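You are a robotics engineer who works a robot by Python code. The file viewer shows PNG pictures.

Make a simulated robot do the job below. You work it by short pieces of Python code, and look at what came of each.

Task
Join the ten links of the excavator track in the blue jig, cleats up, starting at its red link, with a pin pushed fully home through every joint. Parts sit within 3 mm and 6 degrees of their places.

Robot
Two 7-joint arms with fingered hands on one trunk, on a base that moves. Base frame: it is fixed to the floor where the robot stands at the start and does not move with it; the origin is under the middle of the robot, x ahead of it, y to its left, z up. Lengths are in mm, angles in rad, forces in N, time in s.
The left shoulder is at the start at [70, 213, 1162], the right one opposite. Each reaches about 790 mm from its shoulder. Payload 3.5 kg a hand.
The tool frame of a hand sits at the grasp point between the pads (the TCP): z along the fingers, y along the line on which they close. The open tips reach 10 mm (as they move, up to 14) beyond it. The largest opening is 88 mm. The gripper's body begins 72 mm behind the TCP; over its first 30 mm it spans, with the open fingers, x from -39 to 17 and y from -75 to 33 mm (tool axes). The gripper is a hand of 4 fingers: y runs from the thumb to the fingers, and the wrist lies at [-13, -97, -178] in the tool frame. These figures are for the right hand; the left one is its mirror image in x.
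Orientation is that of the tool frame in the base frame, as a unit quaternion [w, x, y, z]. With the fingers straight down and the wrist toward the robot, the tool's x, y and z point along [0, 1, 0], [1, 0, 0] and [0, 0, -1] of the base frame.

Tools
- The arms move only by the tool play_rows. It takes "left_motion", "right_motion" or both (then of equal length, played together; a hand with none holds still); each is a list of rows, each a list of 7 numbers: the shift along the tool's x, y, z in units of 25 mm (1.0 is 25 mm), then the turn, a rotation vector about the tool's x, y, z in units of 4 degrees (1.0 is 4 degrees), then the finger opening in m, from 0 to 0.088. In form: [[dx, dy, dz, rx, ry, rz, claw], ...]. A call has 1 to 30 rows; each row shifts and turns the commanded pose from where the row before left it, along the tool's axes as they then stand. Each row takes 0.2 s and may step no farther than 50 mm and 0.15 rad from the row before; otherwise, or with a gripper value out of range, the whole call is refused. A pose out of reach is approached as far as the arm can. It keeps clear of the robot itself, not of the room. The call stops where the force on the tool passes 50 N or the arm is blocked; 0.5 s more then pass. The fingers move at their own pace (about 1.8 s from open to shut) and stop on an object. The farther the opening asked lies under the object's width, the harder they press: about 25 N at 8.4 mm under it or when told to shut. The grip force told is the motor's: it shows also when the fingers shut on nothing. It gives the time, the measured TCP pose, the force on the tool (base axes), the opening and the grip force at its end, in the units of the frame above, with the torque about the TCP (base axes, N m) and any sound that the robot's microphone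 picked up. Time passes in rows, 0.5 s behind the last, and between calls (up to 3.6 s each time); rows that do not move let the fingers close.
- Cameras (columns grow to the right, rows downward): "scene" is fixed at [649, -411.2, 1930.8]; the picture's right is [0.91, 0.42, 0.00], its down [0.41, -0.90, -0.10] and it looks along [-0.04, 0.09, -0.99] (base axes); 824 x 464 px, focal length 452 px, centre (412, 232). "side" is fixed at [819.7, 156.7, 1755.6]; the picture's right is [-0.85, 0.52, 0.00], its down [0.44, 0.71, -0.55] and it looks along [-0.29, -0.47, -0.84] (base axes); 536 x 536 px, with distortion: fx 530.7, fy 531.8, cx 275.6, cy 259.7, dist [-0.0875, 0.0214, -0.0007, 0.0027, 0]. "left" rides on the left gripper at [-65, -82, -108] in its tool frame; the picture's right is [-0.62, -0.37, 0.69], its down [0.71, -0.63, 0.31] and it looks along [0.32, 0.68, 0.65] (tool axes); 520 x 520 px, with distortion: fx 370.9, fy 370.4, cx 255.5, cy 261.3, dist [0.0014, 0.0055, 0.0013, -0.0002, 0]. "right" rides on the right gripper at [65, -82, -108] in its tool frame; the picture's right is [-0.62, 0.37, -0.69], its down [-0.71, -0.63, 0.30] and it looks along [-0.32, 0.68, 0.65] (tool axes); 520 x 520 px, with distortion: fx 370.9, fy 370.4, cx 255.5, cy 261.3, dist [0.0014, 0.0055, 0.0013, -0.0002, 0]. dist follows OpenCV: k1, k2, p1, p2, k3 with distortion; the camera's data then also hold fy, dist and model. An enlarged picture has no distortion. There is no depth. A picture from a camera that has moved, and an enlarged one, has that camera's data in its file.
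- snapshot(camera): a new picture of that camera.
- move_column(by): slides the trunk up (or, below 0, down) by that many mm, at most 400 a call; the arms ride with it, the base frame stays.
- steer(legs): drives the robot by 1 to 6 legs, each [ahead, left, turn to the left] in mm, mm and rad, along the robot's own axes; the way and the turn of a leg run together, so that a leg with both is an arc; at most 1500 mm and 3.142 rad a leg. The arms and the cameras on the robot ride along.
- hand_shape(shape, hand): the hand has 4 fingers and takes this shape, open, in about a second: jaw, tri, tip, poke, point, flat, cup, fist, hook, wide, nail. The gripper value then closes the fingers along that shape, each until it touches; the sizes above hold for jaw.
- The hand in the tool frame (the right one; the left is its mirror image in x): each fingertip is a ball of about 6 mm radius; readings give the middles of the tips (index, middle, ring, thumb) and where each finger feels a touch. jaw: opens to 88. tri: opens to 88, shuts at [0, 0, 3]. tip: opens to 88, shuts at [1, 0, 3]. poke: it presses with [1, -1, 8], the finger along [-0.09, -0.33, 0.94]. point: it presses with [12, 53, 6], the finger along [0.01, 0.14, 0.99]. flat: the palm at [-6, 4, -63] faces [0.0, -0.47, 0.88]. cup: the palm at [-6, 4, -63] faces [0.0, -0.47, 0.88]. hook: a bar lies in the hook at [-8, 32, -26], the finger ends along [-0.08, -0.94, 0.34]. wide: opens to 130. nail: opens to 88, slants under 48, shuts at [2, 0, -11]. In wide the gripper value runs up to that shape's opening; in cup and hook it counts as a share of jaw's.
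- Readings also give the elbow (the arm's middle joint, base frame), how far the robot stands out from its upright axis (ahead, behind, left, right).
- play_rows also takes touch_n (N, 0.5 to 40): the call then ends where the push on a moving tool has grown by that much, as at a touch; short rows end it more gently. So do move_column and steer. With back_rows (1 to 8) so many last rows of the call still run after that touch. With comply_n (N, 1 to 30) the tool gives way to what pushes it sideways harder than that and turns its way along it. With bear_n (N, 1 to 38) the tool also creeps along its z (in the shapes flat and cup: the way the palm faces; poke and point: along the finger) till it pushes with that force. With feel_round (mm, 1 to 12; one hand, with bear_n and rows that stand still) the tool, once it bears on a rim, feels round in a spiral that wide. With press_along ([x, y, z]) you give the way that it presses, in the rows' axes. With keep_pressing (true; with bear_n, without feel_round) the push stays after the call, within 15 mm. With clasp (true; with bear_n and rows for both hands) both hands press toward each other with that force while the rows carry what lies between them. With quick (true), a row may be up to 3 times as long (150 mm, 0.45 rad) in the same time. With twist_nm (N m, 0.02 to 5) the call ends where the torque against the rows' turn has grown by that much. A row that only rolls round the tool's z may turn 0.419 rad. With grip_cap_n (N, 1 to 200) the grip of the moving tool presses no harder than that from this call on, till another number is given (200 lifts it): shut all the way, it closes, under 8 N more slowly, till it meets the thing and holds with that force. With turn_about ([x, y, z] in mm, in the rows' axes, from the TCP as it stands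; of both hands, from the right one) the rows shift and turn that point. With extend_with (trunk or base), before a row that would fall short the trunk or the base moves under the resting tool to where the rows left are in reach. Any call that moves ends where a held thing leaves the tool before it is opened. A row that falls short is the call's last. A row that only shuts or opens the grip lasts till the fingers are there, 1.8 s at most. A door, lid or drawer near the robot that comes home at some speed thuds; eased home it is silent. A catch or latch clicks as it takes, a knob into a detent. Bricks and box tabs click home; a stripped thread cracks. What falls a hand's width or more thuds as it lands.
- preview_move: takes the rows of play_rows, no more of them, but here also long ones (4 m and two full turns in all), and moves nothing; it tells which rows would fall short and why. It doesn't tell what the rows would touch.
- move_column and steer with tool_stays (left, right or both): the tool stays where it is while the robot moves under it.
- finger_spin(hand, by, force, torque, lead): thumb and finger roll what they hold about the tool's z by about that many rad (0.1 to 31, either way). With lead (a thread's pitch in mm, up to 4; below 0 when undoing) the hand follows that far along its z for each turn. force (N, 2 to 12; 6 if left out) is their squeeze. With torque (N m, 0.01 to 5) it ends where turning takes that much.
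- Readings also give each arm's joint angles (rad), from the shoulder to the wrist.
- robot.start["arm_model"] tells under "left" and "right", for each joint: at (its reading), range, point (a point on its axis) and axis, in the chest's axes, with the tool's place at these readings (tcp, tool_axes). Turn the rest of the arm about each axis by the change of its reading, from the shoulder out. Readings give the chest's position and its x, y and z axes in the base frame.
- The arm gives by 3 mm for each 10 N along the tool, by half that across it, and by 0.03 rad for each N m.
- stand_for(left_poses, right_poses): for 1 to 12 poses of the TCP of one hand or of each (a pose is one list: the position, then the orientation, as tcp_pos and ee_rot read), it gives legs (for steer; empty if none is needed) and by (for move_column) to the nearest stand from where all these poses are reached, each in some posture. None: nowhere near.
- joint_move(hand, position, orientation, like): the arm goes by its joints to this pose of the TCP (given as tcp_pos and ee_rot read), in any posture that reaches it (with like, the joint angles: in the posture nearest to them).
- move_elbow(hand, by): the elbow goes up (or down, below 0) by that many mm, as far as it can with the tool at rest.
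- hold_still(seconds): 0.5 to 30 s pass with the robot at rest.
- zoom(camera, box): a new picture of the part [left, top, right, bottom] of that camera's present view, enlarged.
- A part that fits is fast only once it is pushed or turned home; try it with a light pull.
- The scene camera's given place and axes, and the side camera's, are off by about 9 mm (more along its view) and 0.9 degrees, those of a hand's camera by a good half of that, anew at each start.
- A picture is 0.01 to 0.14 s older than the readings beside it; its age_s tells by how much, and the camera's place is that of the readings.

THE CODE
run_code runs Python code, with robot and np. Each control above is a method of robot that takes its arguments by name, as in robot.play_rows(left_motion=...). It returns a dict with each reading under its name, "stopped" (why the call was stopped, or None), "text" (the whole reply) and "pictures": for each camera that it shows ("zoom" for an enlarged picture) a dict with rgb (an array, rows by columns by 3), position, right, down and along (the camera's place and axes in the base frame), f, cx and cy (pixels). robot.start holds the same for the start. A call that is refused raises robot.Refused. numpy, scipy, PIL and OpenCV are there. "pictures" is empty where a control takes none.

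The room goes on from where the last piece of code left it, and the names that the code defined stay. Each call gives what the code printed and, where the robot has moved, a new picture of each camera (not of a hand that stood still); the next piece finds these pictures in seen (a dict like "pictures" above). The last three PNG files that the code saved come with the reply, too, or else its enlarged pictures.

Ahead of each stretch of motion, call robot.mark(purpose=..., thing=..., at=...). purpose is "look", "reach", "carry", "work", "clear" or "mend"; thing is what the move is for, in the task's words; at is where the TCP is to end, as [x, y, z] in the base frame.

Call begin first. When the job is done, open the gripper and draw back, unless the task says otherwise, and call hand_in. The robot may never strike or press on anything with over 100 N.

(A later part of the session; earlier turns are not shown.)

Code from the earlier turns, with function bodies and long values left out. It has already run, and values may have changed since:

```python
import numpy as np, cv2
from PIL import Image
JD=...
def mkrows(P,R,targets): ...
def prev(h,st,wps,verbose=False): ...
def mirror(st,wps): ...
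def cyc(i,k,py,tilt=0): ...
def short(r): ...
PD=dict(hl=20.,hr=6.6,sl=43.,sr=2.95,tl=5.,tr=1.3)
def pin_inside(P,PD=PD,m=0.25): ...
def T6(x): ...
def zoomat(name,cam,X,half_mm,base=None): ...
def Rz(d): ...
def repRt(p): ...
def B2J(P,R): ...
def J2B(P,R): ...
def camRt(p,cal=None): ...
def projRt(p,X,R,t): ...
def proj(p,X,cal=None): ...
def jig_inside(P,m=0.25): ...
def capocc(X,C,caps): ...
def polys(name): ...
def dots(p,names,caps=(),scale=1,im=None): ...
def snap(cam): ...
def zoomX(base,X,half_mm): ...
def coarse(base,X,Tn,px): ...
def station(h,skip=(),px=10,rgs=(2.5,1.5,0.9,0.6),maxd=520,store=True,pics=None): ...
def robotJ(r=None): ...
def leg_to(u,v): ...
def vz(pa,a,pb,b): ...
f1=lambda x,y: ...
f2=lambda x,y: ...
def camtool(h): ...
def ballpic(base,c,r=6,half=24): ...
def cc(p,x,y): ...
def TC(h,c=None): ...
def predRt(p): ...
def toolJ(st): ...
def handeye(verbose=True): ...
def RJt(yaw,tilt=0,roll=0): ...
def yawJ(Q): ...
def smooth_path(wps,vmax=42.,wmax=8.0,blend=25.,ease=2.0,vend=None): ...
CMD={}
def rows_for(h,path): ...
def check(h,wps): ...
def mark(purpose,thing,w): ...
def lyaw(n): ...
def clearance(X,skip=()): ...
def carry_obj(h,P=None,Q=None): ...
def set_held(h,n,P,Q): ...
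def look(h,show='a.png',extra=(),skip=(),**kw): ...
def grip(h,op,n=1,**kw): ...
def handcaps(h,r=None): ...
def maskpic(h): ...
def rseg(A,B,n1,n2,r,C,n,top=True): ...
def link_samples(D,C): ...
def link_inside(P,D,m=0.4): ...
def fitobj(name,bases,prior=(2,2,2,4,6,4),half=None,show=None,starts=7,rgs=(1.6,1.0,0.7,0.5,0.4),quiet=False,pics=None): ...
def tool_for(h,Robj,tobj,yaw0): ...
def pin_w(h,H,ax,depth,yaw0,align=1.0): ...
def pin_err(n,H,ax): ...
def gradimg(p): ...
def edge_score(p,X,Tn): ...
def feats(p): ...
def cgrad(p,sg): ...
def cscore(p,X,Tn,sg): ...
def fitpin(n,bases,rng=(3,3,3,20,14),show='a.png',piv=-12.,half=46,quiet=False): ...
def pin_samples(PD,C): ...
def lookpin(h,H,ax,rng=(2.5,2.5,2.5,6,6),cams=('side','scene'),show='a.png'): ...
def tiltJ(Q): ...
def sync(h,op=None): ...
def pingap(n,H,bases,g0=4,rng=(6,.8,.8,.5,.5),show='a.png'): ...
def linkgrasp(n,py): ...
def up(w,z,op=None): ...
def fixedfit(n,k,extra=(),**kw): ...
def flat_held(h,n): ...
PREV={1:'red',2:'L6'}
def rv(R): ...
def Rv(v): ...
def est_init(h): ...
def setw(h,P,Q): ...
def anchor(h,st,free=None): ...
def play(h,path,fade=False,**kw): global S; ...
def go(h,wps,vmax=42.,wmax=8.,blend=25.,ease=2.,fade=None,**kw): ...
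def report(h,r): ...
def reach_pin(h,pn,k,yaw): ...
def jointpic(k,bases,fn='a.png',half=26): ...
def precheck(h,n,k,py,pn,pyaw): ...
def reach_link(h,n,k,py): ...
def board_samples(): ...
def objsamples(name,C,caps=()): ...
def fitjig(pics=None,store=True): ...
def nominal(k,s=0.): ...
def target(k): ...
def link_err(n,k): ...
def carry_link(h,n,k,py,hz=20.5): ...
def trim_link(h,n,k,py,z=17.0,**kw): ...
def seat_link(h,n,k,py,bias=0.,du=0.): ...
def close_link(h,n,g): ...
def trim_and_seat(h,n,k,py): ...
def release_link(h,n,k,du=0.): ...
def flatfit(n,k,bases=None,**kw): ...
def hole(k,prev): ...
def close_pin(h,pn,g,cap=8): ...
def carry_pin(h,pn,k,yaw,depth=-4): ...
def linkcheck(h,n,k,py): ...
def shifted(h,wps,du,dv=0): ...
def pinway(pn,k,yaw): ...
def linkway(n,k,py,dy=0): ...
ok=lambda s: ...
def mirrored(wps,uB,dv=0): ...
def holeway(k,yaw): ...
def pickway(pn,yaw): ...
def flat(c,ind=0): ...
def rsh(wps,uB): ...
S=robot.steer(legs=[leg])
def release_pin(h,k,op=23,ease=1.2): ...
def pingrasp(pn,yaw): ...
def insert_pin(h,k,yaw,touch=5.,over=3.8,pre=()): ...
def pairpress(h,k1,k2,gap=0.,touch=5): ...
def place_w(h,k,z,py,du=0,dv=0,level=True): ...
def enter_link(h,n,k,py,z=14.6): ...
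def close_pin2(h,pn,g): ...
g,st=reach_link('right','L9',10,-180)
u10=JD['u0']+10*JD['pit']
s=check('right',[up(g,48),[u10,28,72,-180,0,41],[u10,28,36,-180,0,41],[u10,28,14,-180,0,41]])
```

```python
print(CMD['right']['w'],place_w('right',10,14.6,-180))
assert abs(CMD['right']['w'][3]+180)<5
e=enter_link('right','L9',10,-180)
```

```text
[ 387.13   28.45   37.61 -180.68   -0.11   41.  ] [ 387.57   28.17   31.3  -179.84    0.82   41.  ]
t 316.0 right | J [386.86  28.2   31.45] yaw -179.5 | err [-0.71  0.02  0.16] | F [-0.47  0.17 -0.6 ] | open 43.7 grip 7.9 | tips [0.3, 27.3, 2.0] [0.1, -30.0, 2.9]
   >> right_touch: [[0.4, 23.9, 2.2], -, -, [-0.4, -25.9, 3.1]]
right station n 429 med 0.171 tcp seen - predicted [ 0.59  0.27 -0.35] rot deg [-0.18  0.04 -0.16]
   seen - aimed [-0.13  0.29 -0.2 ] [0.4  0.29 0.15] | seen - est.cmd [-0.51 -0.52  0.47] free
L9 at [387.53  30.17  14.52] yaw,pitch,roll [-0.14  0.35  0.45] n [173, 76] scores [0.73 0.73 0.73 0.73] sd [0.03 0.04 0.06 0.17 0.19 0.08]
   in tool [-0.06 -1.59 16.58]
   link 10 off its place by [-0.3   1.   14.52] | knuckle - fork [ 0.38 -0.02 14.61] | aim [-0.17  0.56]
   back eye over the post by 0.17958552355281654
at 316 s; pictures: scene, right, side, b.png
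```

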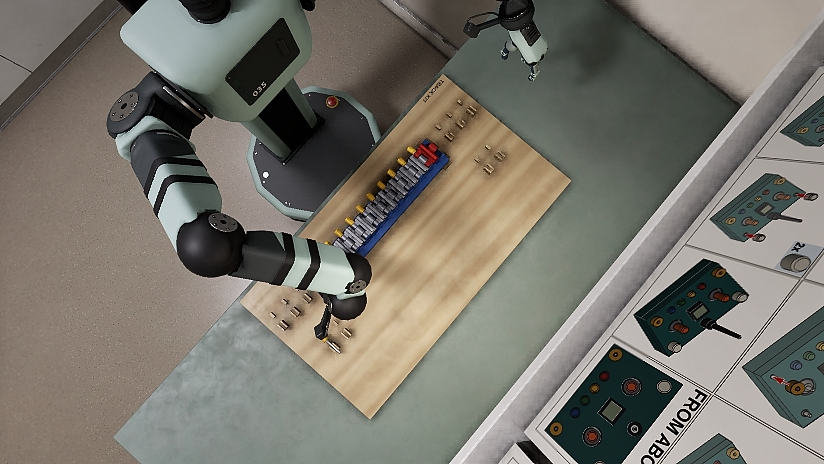

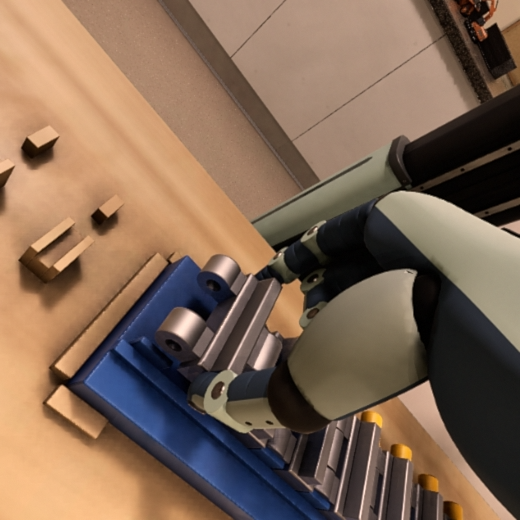

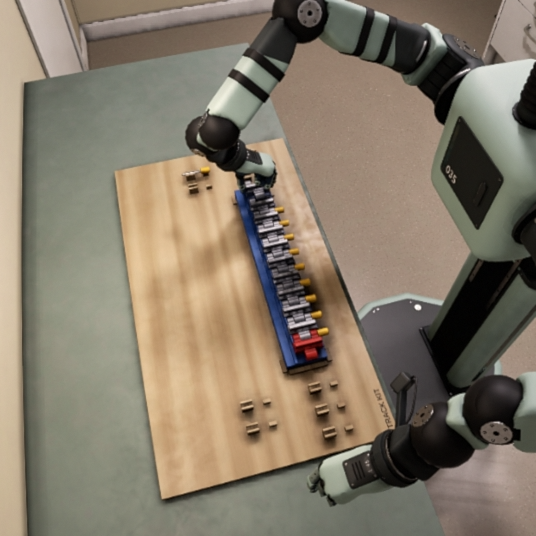

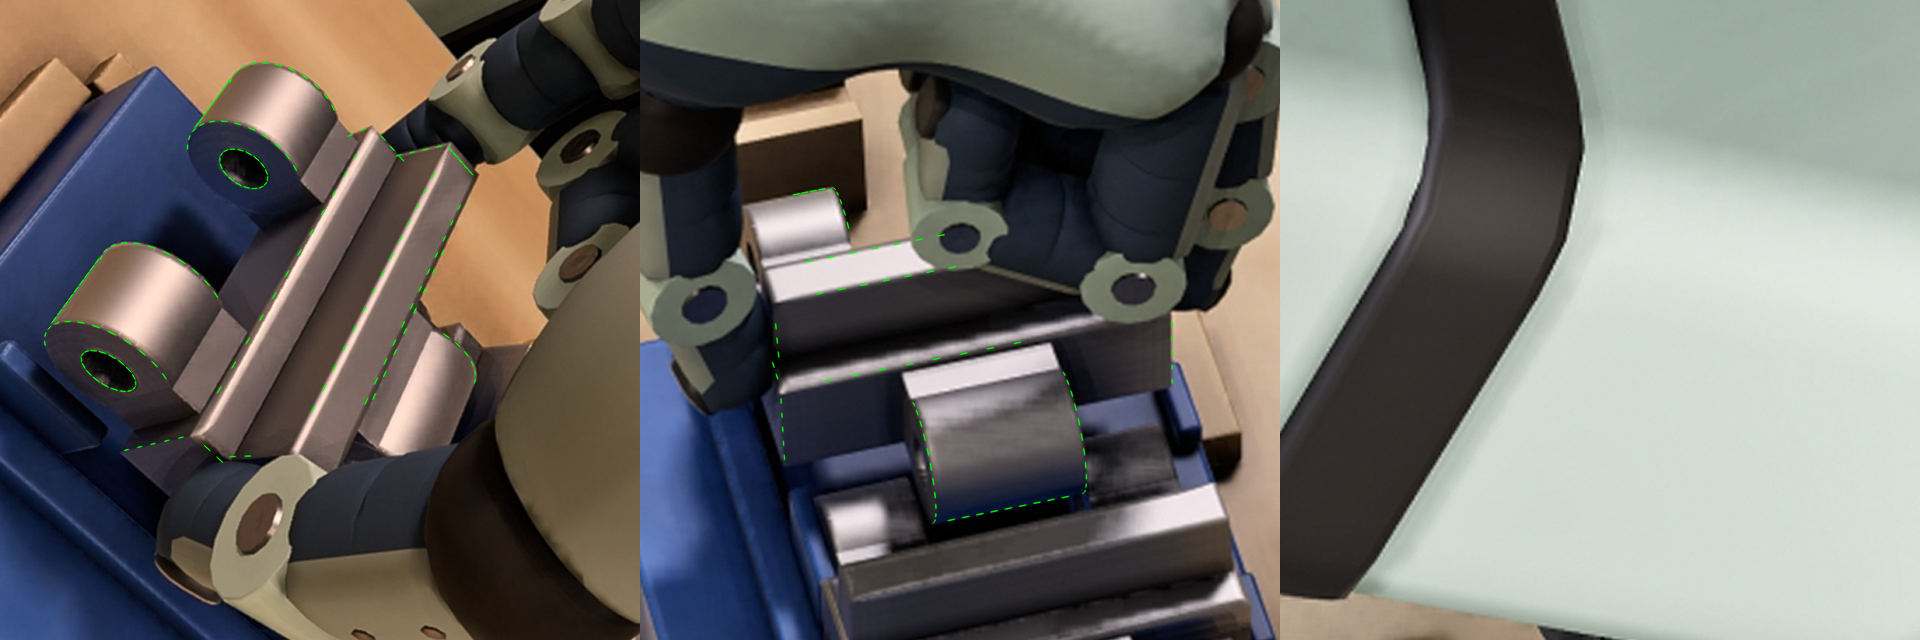

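```python
a=place_w('right',10,14.5,-180,dv=-0.75);b=place_w('right',10,-1.2,-180,dv=-0.5,du=-0.1)
r=play('right',[a]+[a+(b-a)*t for t in(0.04,0.12,0.26,0.45,0.66,0.86,1.0)],touch_n=5)
st=look('right',extra=('side',),half=45,prior=(1.2,1,1.5,2,5,1.5));e=link_err('L9',10)
```

```text
t 317.9 right | J [387.72  27.09  15.92] yaw -179.7 | err [ 0.3  -0.5   0.54] | F [0.8  0.45 0.9 ] | open 44.1 grip 7.5 | tips [0.3, 27.3, 2.0] [-0.7, -30.0, 2.5]
   >> right_touch: [[-0.5, 24.4, 2.4], -, -, [-1.2, -26.3, 1.6]]
right station n 361 med 0.212 tcp seen - predicted [-0.05  0.41 -0.07] rot deg [-0.49  0.37  0.03]
   seen - aimed [ 0.26 -0.09  0.47] [-0.41  0.21  0.19] | seen - est.cmd [-0.13 -0.48  0.82] free
L9 at [387.31  28.69  -0.31] yaw,pitch,roll [ 0.53  0.63 -0.37] n [153, 51] scores [0.74 0.74 0.74 0.74] sd [0.04 0.05 0.06 0.17 0.18 0.1 ]
   in tool [-0.54 -1.3  16.15]
   link 10 off its place by [-0.48 -0.37 -0.31] | knuckle - fork [ 0.2  -1.6  -0.13] | aim [-0.17  0.56]
at 318 s; pictures: scene, right, side, a.png
```

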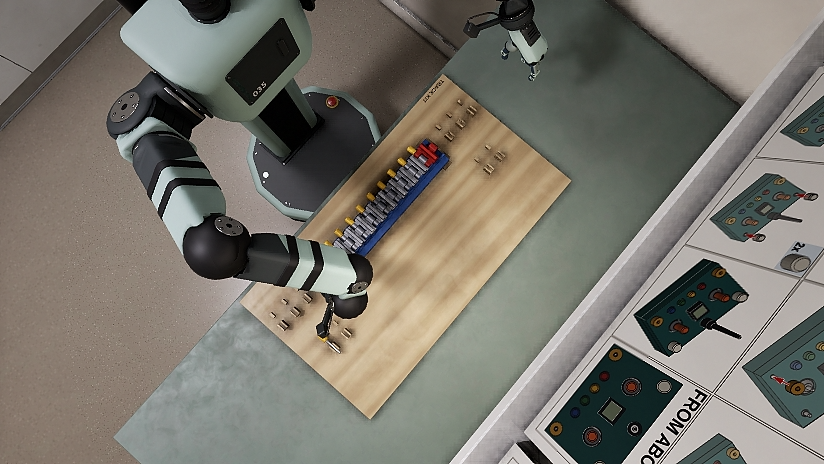

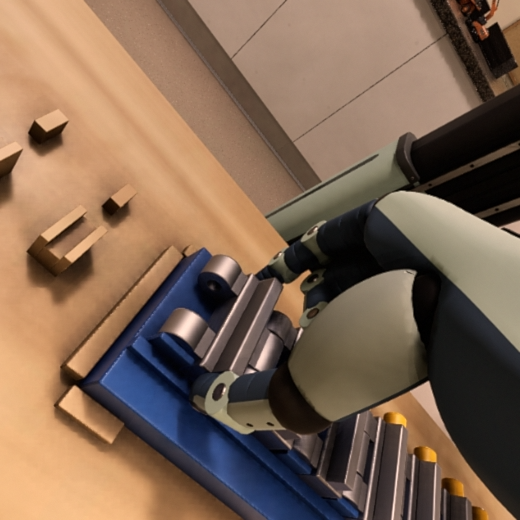

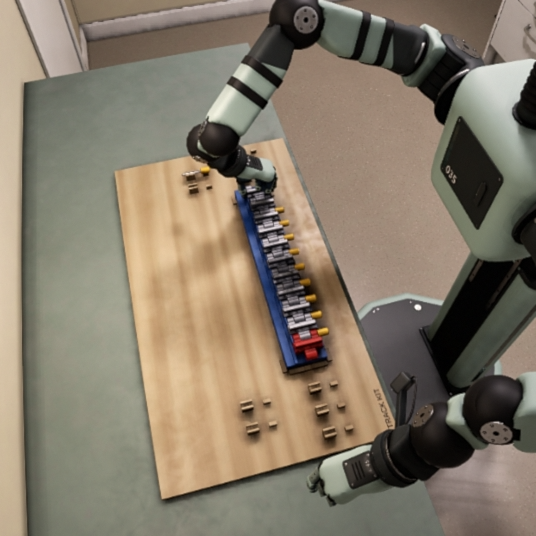

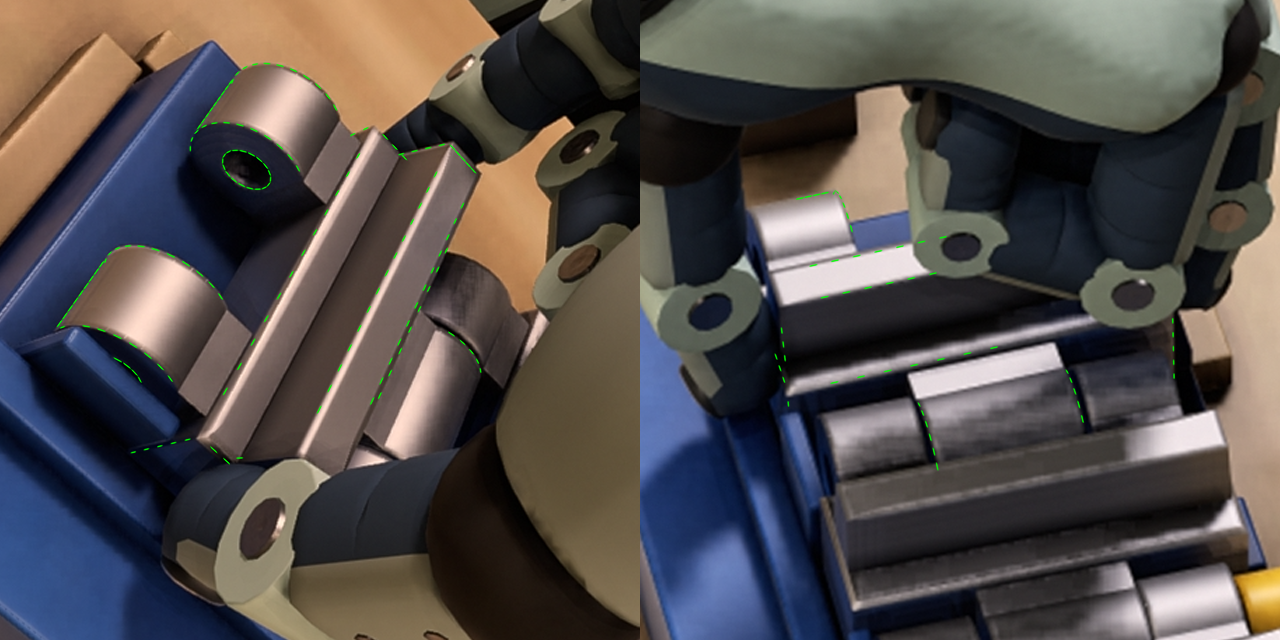

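```python
PREV[11]='L9'
p=pingrasp('P9',-90);w=CMD['right']['w']
s=check('right',[up(w,50),up(p,44),p,up(p,50),[380,-75,46,-90,0,0],[369,-73,10,-90,0,0],[369,-3,10,-90,0,0]]);print(s);assert ok(s)=='.'
release_link('right','L9',10)
assert S['right_gripper_width']>45
g,st=reach_pin('right','P9',10,-90)
for n,k in(('L8',8),('L7',9),('L9',10)):flatfit(n,k,[snap('side')])
jointpic(9.3,[snap('side'),snap('scene')],'b.png',half=55)
print(g,CMD['right']['w'])
```

```text
every row is in reach
t 318.7 right | J [387.34  27.29  14.61] yaw -179.5 | err [-0.33 -0.21 -1.24] | F [ 0.82  0.04 -0.9 ] | open 49.4 grip 0.0 | tips [0.1, 30.4, 3.2] [-1.2, -31.8, 3.0]
right station n 334 med 0.186 tcp seen - predicted [-0.13 -0.67 -0.25] rot deg [-0.47  0.38 -0.24]
   seen - aimed [-0.46 -0.88 -1.5 ] [-0.02 -0.27 -0.11] | seen - est.cmd [-0.55 -1.24 -0.88] free
t 322.4 right | J [499.19 120.11  -3.24] yaw -89.8 | err [ 0.9  -1.29  0.47] | F [ 0.46  0.56 -0.5 ] | open 25.4 grip 0.1 | tips [0.8, 17.7, 2.3] [0.3, -19.1, 2.4]
right station n 60 med 0.084 tcp seen - predicted [-0.19  0.89 -0.29] rot deg [-0.07  0.01  0.08]
   seen - aimed [ 0.71 -0.41  0.18] [-0.04 -0.1   0.26] | seen - est.cmd [ 0.71 -0.41  0.18] free
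   pin in tool [13.71 -0.65  1.87]
L8 at [315.2   29.93  -0.19] yaw,pitch,roll [-0.15  0.16 -0.04] n [146] scores [0.57 0.57 0.57 0.57] sd [0.1  0.05 0.12 0.18 0.15 0.13]
   link 8 off its place by [-0.06  0.73 -0.19] | knuckle - fork [ 0.06 -0.13  0.07] | aim [-0.03  0.48]
L7 at [351.07  28.92  -0.19] yaw,pitch,roll [-1.04  0.07 -0.05] n [139] scores [0.62 0.61 0.61 0.61] sd [0.11 0.05 0.12 0.17 0.14 0.13]
   link 9 off its place by [-0.5  -0.23 -0.19] | knuckle - fork [-0.44 -0.63  0.07] | aim [-0.02  0.38]
L9 at [387.27  28.72  -0.19] yaw,pitch,roll [ 0.66  0.23 -0.12] n [145] scores [0.6  0.6  0.59 0.59] sd [0.11 0.05 0.12 0.2  0.15 0.12]
   link 10 off its place by [-0.58 -0.38 -0.19] | knuckle - fork [-0.07 -0.07  0.09] | aim [-0.13 -0.3 ]
[498.29 121.4   -3.71 -90.     0.    26.  ] [499.   120.99  -3.53 -89.74  -0.04  26.  ]
at 322 s; pictures: scene, right, side, b.png
```

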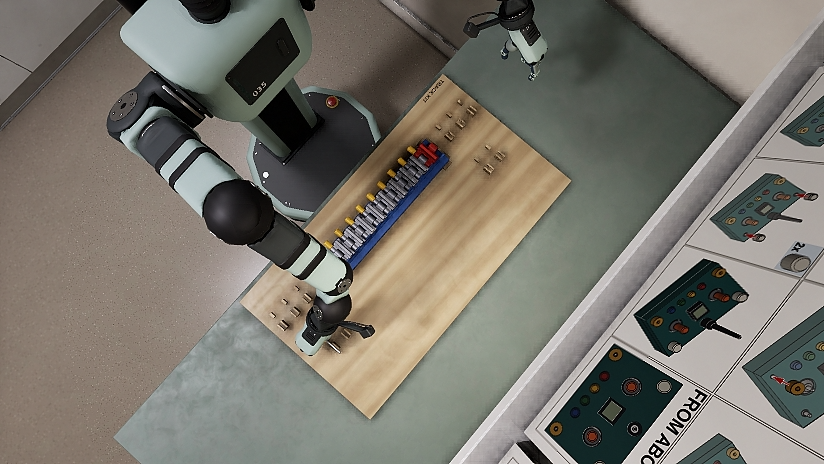

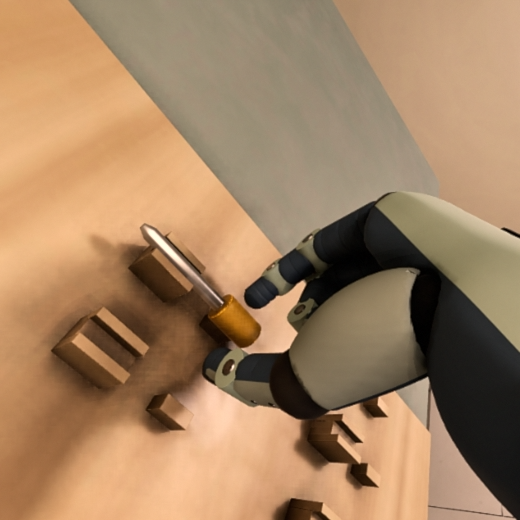

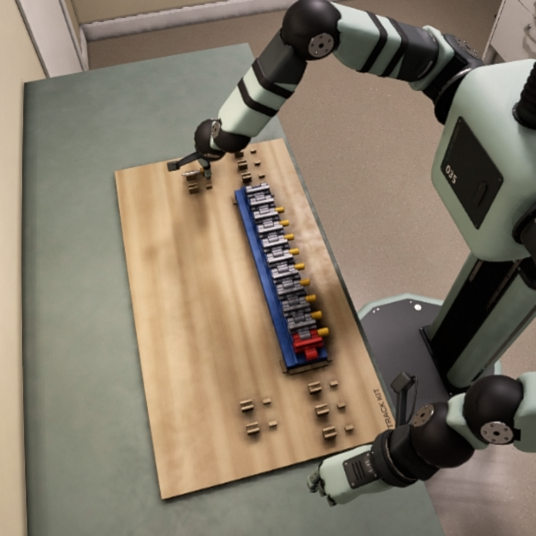

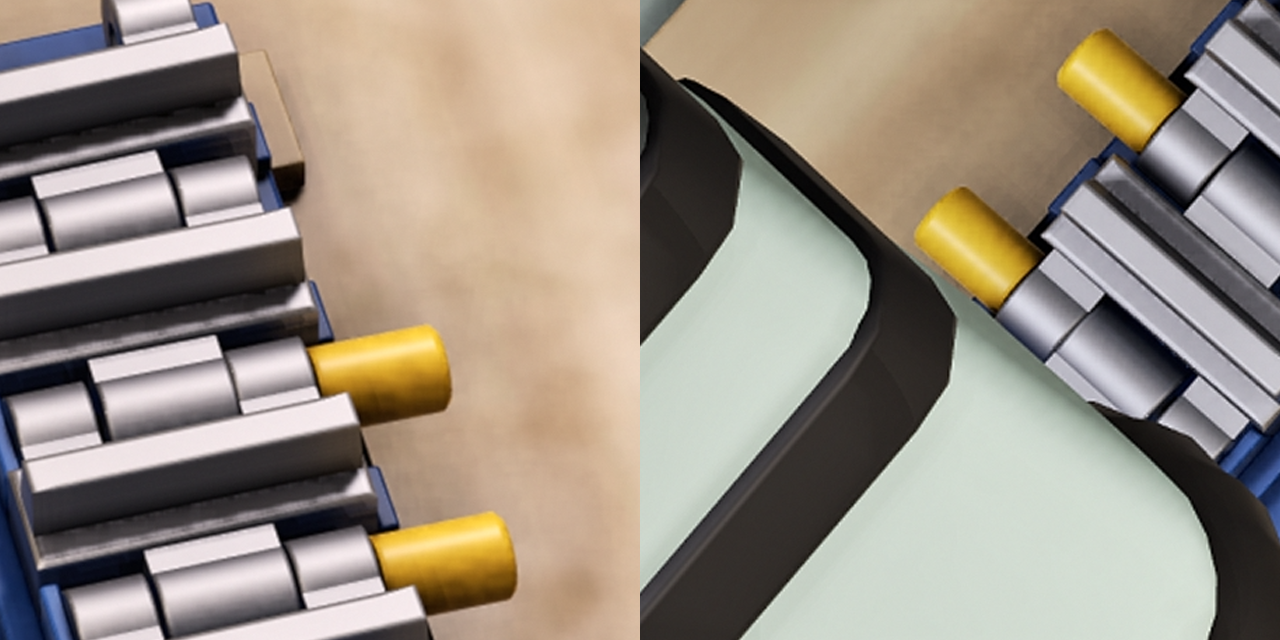

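```python
g2=g.copy();g2[1]-=0.9
close_pin2('right','P9',g2)
H,st=carry_pin('right','P9',10,-90,depth=-3.2)
for n,k in(('L7',9),('L9',10)):flatfit(n,k,[st['pics'][0],snap('side'),snap('scene')])
H,ax=hole(10,PREV[10]);pin_err('P9',H,ax)
```

```text
t 324.5 right | J [498.49 119.27  -4.04] yaw -89.8 | err [-0.5  -0.85 -0.51] | F [ 0.3  -0.64  0.7 ] | open 9.5 grip 7.9 | tips [1.0, 9.3, 3.2] [-0.7, -11.4, 1.5]
   >> right_touch: [[0.7, 6.9, 4.4], -, -, [0.1, -6.8, 3.3]]
   in tool [14.59 -0.3   1.87]
   y in tool -0.8924999999999998
t 327.7 right | J [368.77 -54.22  10.06] yaw -89.8 | err [-0.71  0.4  -0.03] | F [ 0.12 -0.38 -0.3 ] | open 8.3 grip 7.7 | tips [1.0, 9.3, 3.2] [0.9, -11.4, 2.0]
   >> right_touch: [[0.6, 6.3, 3.7], -, -, [1.3, -7.0, 2.6]]
right station n 415 med 0.131 tcp seen - predicted [ 0.63  0.41 -0.16] rot deg [-0.15 -0.24 -0.16]
   seen - aimed [-0.08  0.81 -0.19] [-0.12 -0.35  0.02] | seen - est.cmd [-0.08  0.81 -0.19] free
P9 at [368.02 -39.16   7.2 ] dir [0.31 0.03] x [ 0.07  0.52 -0.81 -0.08 -0.1 ] scores [(62, 0.58), (58, 0.43), (61, 0.36)]
   in tool [14.66 -1.39  2.65]
   tip - hole [-0.57 -2.32 -1.03] head gap 45.63 axis off (u,z) deg [-0.47  0.03]
L7 at [350.84  29.     0.14] yaw,pitch,roll [-1.   -0.01 -0.03] n [121, 139, 161] scores [0.56 0.56 0.56 0.56] sd [0.04 0.03 0.07 0.13 0.1  0.07]
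   link 9 off its place by [-0.74 -0.16  0.14] | knuckle - fork [-0.68 -0.57  0.38] | aim [-0.02  0.38]
L9 at [387.05  28.74  -0.  ] yaw,pitch,roll [ 0.8   0.15 -0.19] n [134, 145, 162] scores [0.59 0.59 0.59 0.59] sd [0.05 0.03 0.06 0.14 0.12 0.07]
   link 10 off its place by [-0.81 -0.34 -0.  ] | knuckle - fork [-0.06 -0.16 -0.1 ] | aim [-0.18 -0.25]
   tip - hole [-0.35 -2.41 -1.03] head gap 45.71 axis off (u,z) deg [-0.44  0.03]
at 328 s; pictures: scene, right, side, a.png
```

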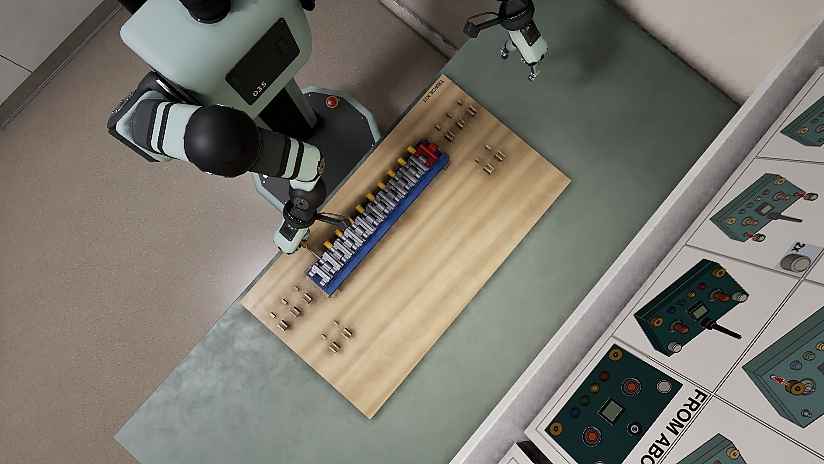

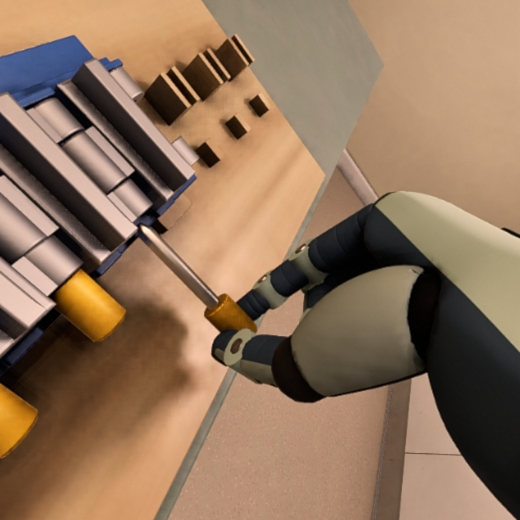

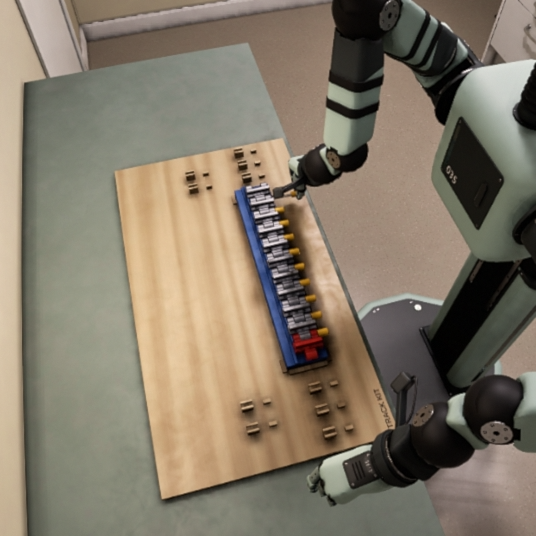

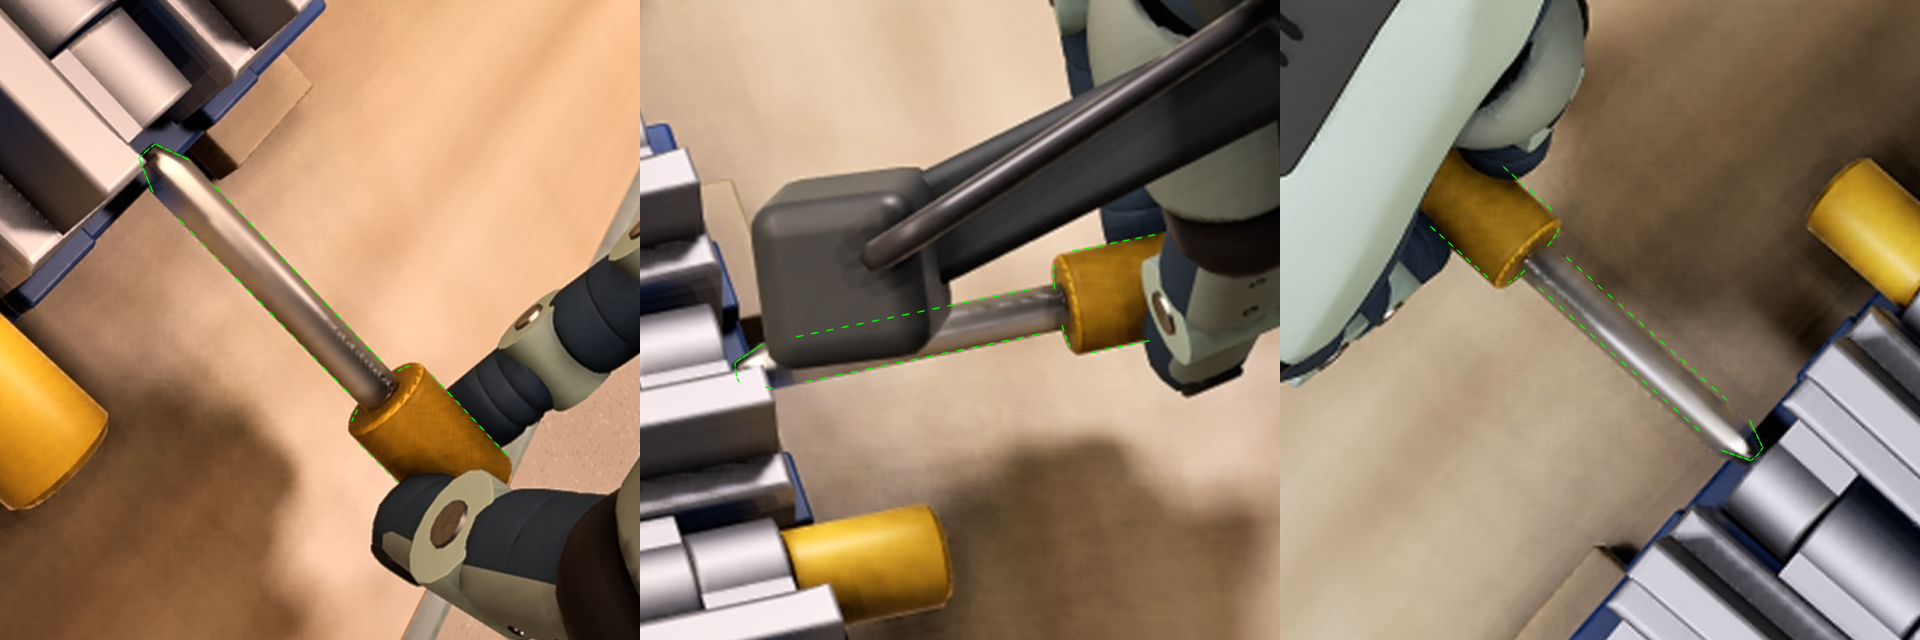

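```python
h='right';k=10;a=pin_w(h,H,ax,0,-90);L_=PD['sl'];d6=np.r_[ax,0,0,0];mark('work','pin 10',a+d6*L_)
r=play(h,[a+d6*d for d in[-1.9,-0.8,1.2,4,9,14,19,24,29,33,36.5,39.5,42]+list(np.arange(L_+0.5,L_+4.0,1.1))],touch_n=5)
st=station(h,skip=['P9']);anchor(h,st,free=False);P,Q=toolJ(st);carry_obj(h,P,Q);pin_err('P9',H,ax)
jointpic(9.7,[st['pics'][0],snap('side'),snap('scene')],half=32)
```

```text
t 331.4 right | J [369.92  -6.91  10.87] yaw -90.5 | err [-0.02 -2.59 -0.07] | F [ 1.2  -3.29  0.7 ] | open 8.3 grip 7.9 | tips [0.9, 9.9, 2.3] [0.2, -11.8, 2.7]
   >> right_touch: [[0.9, 6.2, 3.7], -, -, [0.2, -5.7, 3.3]]
right station n 567 med 0.208 tcp seen - predicted [ 0.35  0.3  -0.75] rot deg [ 0.27 -0.28  0.07]
   seen - aimed [ 0.33 -2.28 -0.83] [ 0.77 -0.23 -0.03] | seen - est.cmd [ 0.27 -1.68 -0.97] 
   tip - hole [ 0.99 44.84 -0.05] head gap -1.56 axis off (u,z) deg [0.03 0.77]
at 331 s; pictures: scene, right, side, a.png
```

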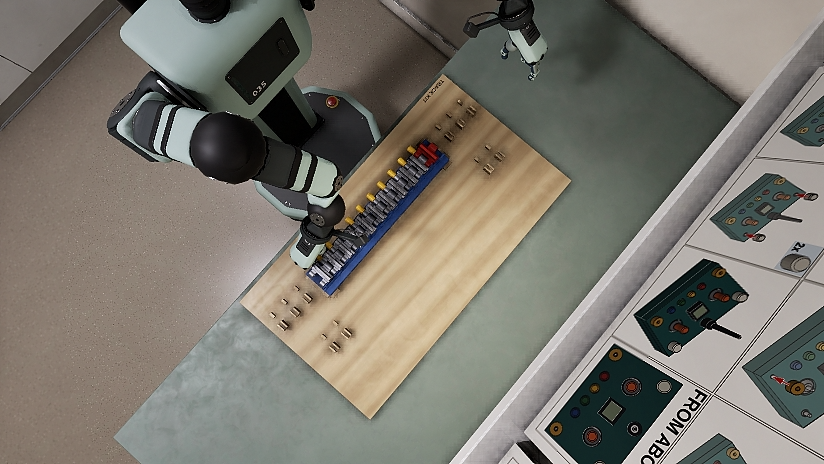

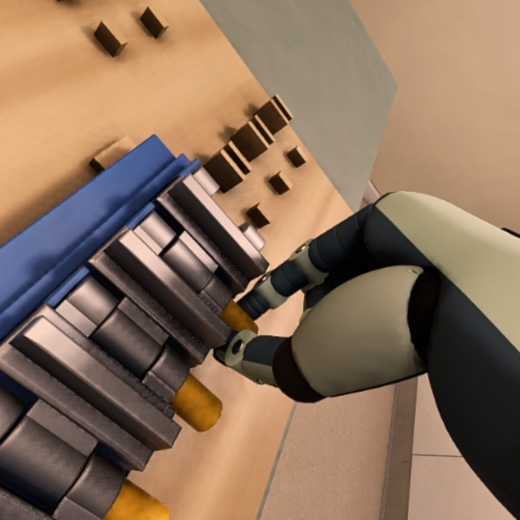

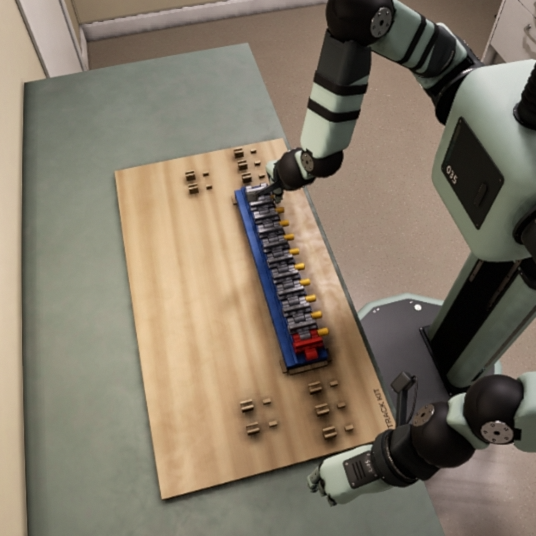

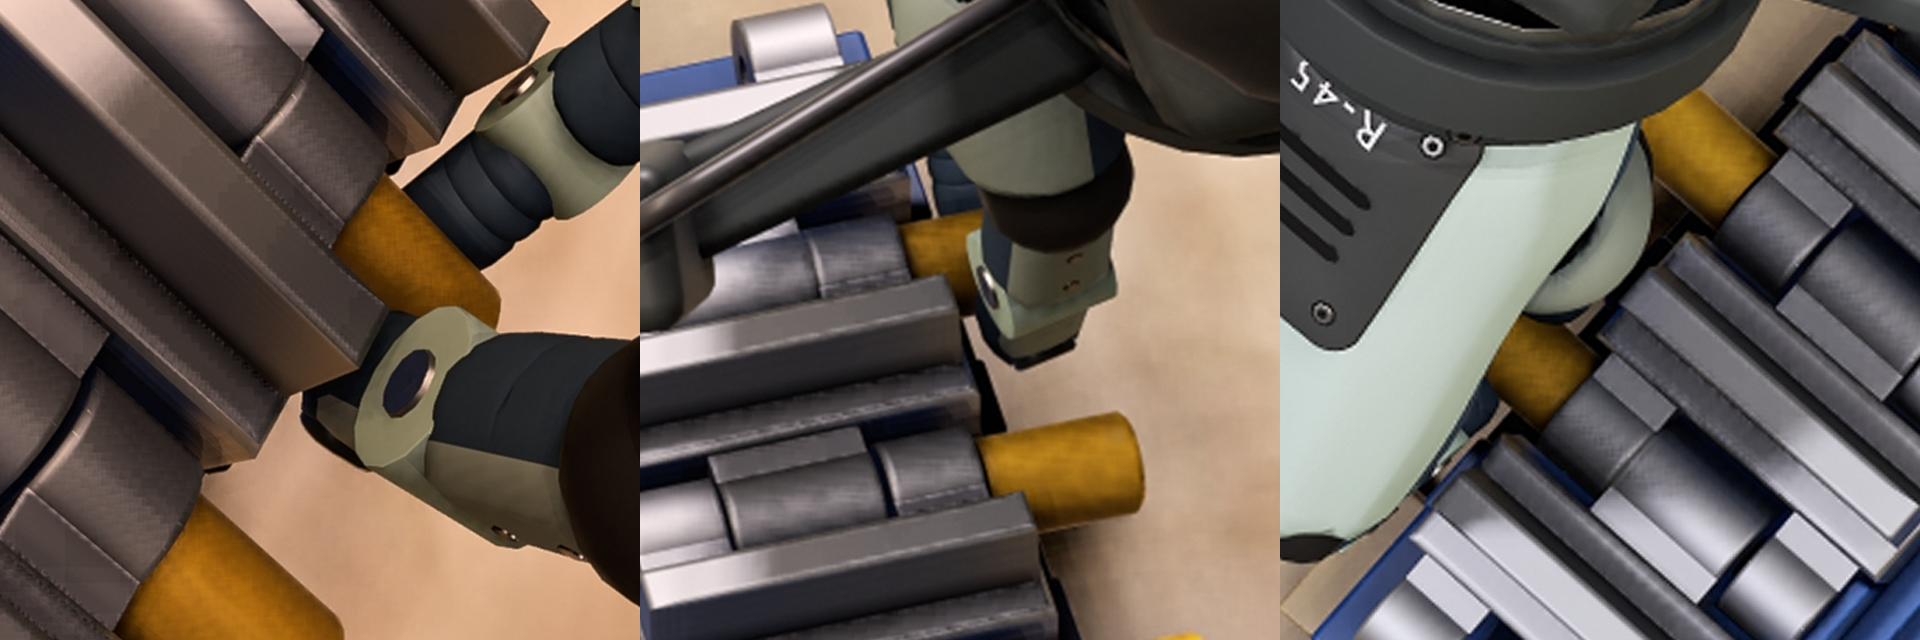

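```python
w=release_pin('right',10,ease=1.4)
def pinsheet(cam,ks,fn):
    b=snap(cam);ims=[]
    for k in ks:
        c=hole(k,PREV[k])[0]+[0,-3,3];p_=zoomX(b,c,20);q=proj(p_,c[None])[0];q2=proj(p_,(c+[0,10,0])[None])[0];s=np.linalg.norm(q2-q)/10
        ang=np.degrees(np.arctan2(*(q2-q)[::-1]));M=cv2.getRotationMatrix2D((float(q[0]),float(q[1])),ang+90,12/s);M[:,2]+=np.array([190,230])-q
        im=cv2.warpAffine(p_['rgb'],M,(380,460),flags=cv2.INTER_CUBIC).copy();cv2.putText(im,str(k),(8,36),0,1.2,(255,0,0),3);ims.append(im)
    while len(ims)%5:ims.append(np.zeros_like(ims[0]))
    Image.fromarray(np.vstack([np.hstack(ims[i:i+5]) for i in range(0,len(ims),5)])).save(fn)
pinsheet('side',range(1,11),'a.png');pinsheet('scene',range(1,11),'b.png')
```

```text
t 332.5 right | J [369.87  -6.39  11.17] yaw -90.5 | err [-0.4   1.61  1.06] | F [ 0.93  0.38 -0.5 ] | open 20.9 grip 0.1 | tips [-0.4, 16.9, 2.6] [-1.1, -17.0, 2.3]
right station n 573 med 0.210 tcp seen - predicted [ 0.02  0.49 -0.93] rot deg [ 0.37 -0.34  0.03]
   seen - aimed [-0.38  2.1   0.13] [ 0.18 -0.04 -0.03] | seen - est.cmd [-0.1   0.42 -0.84] free
at 332 s; pictures: scene, right, side, c.png, a.png, b.png
```

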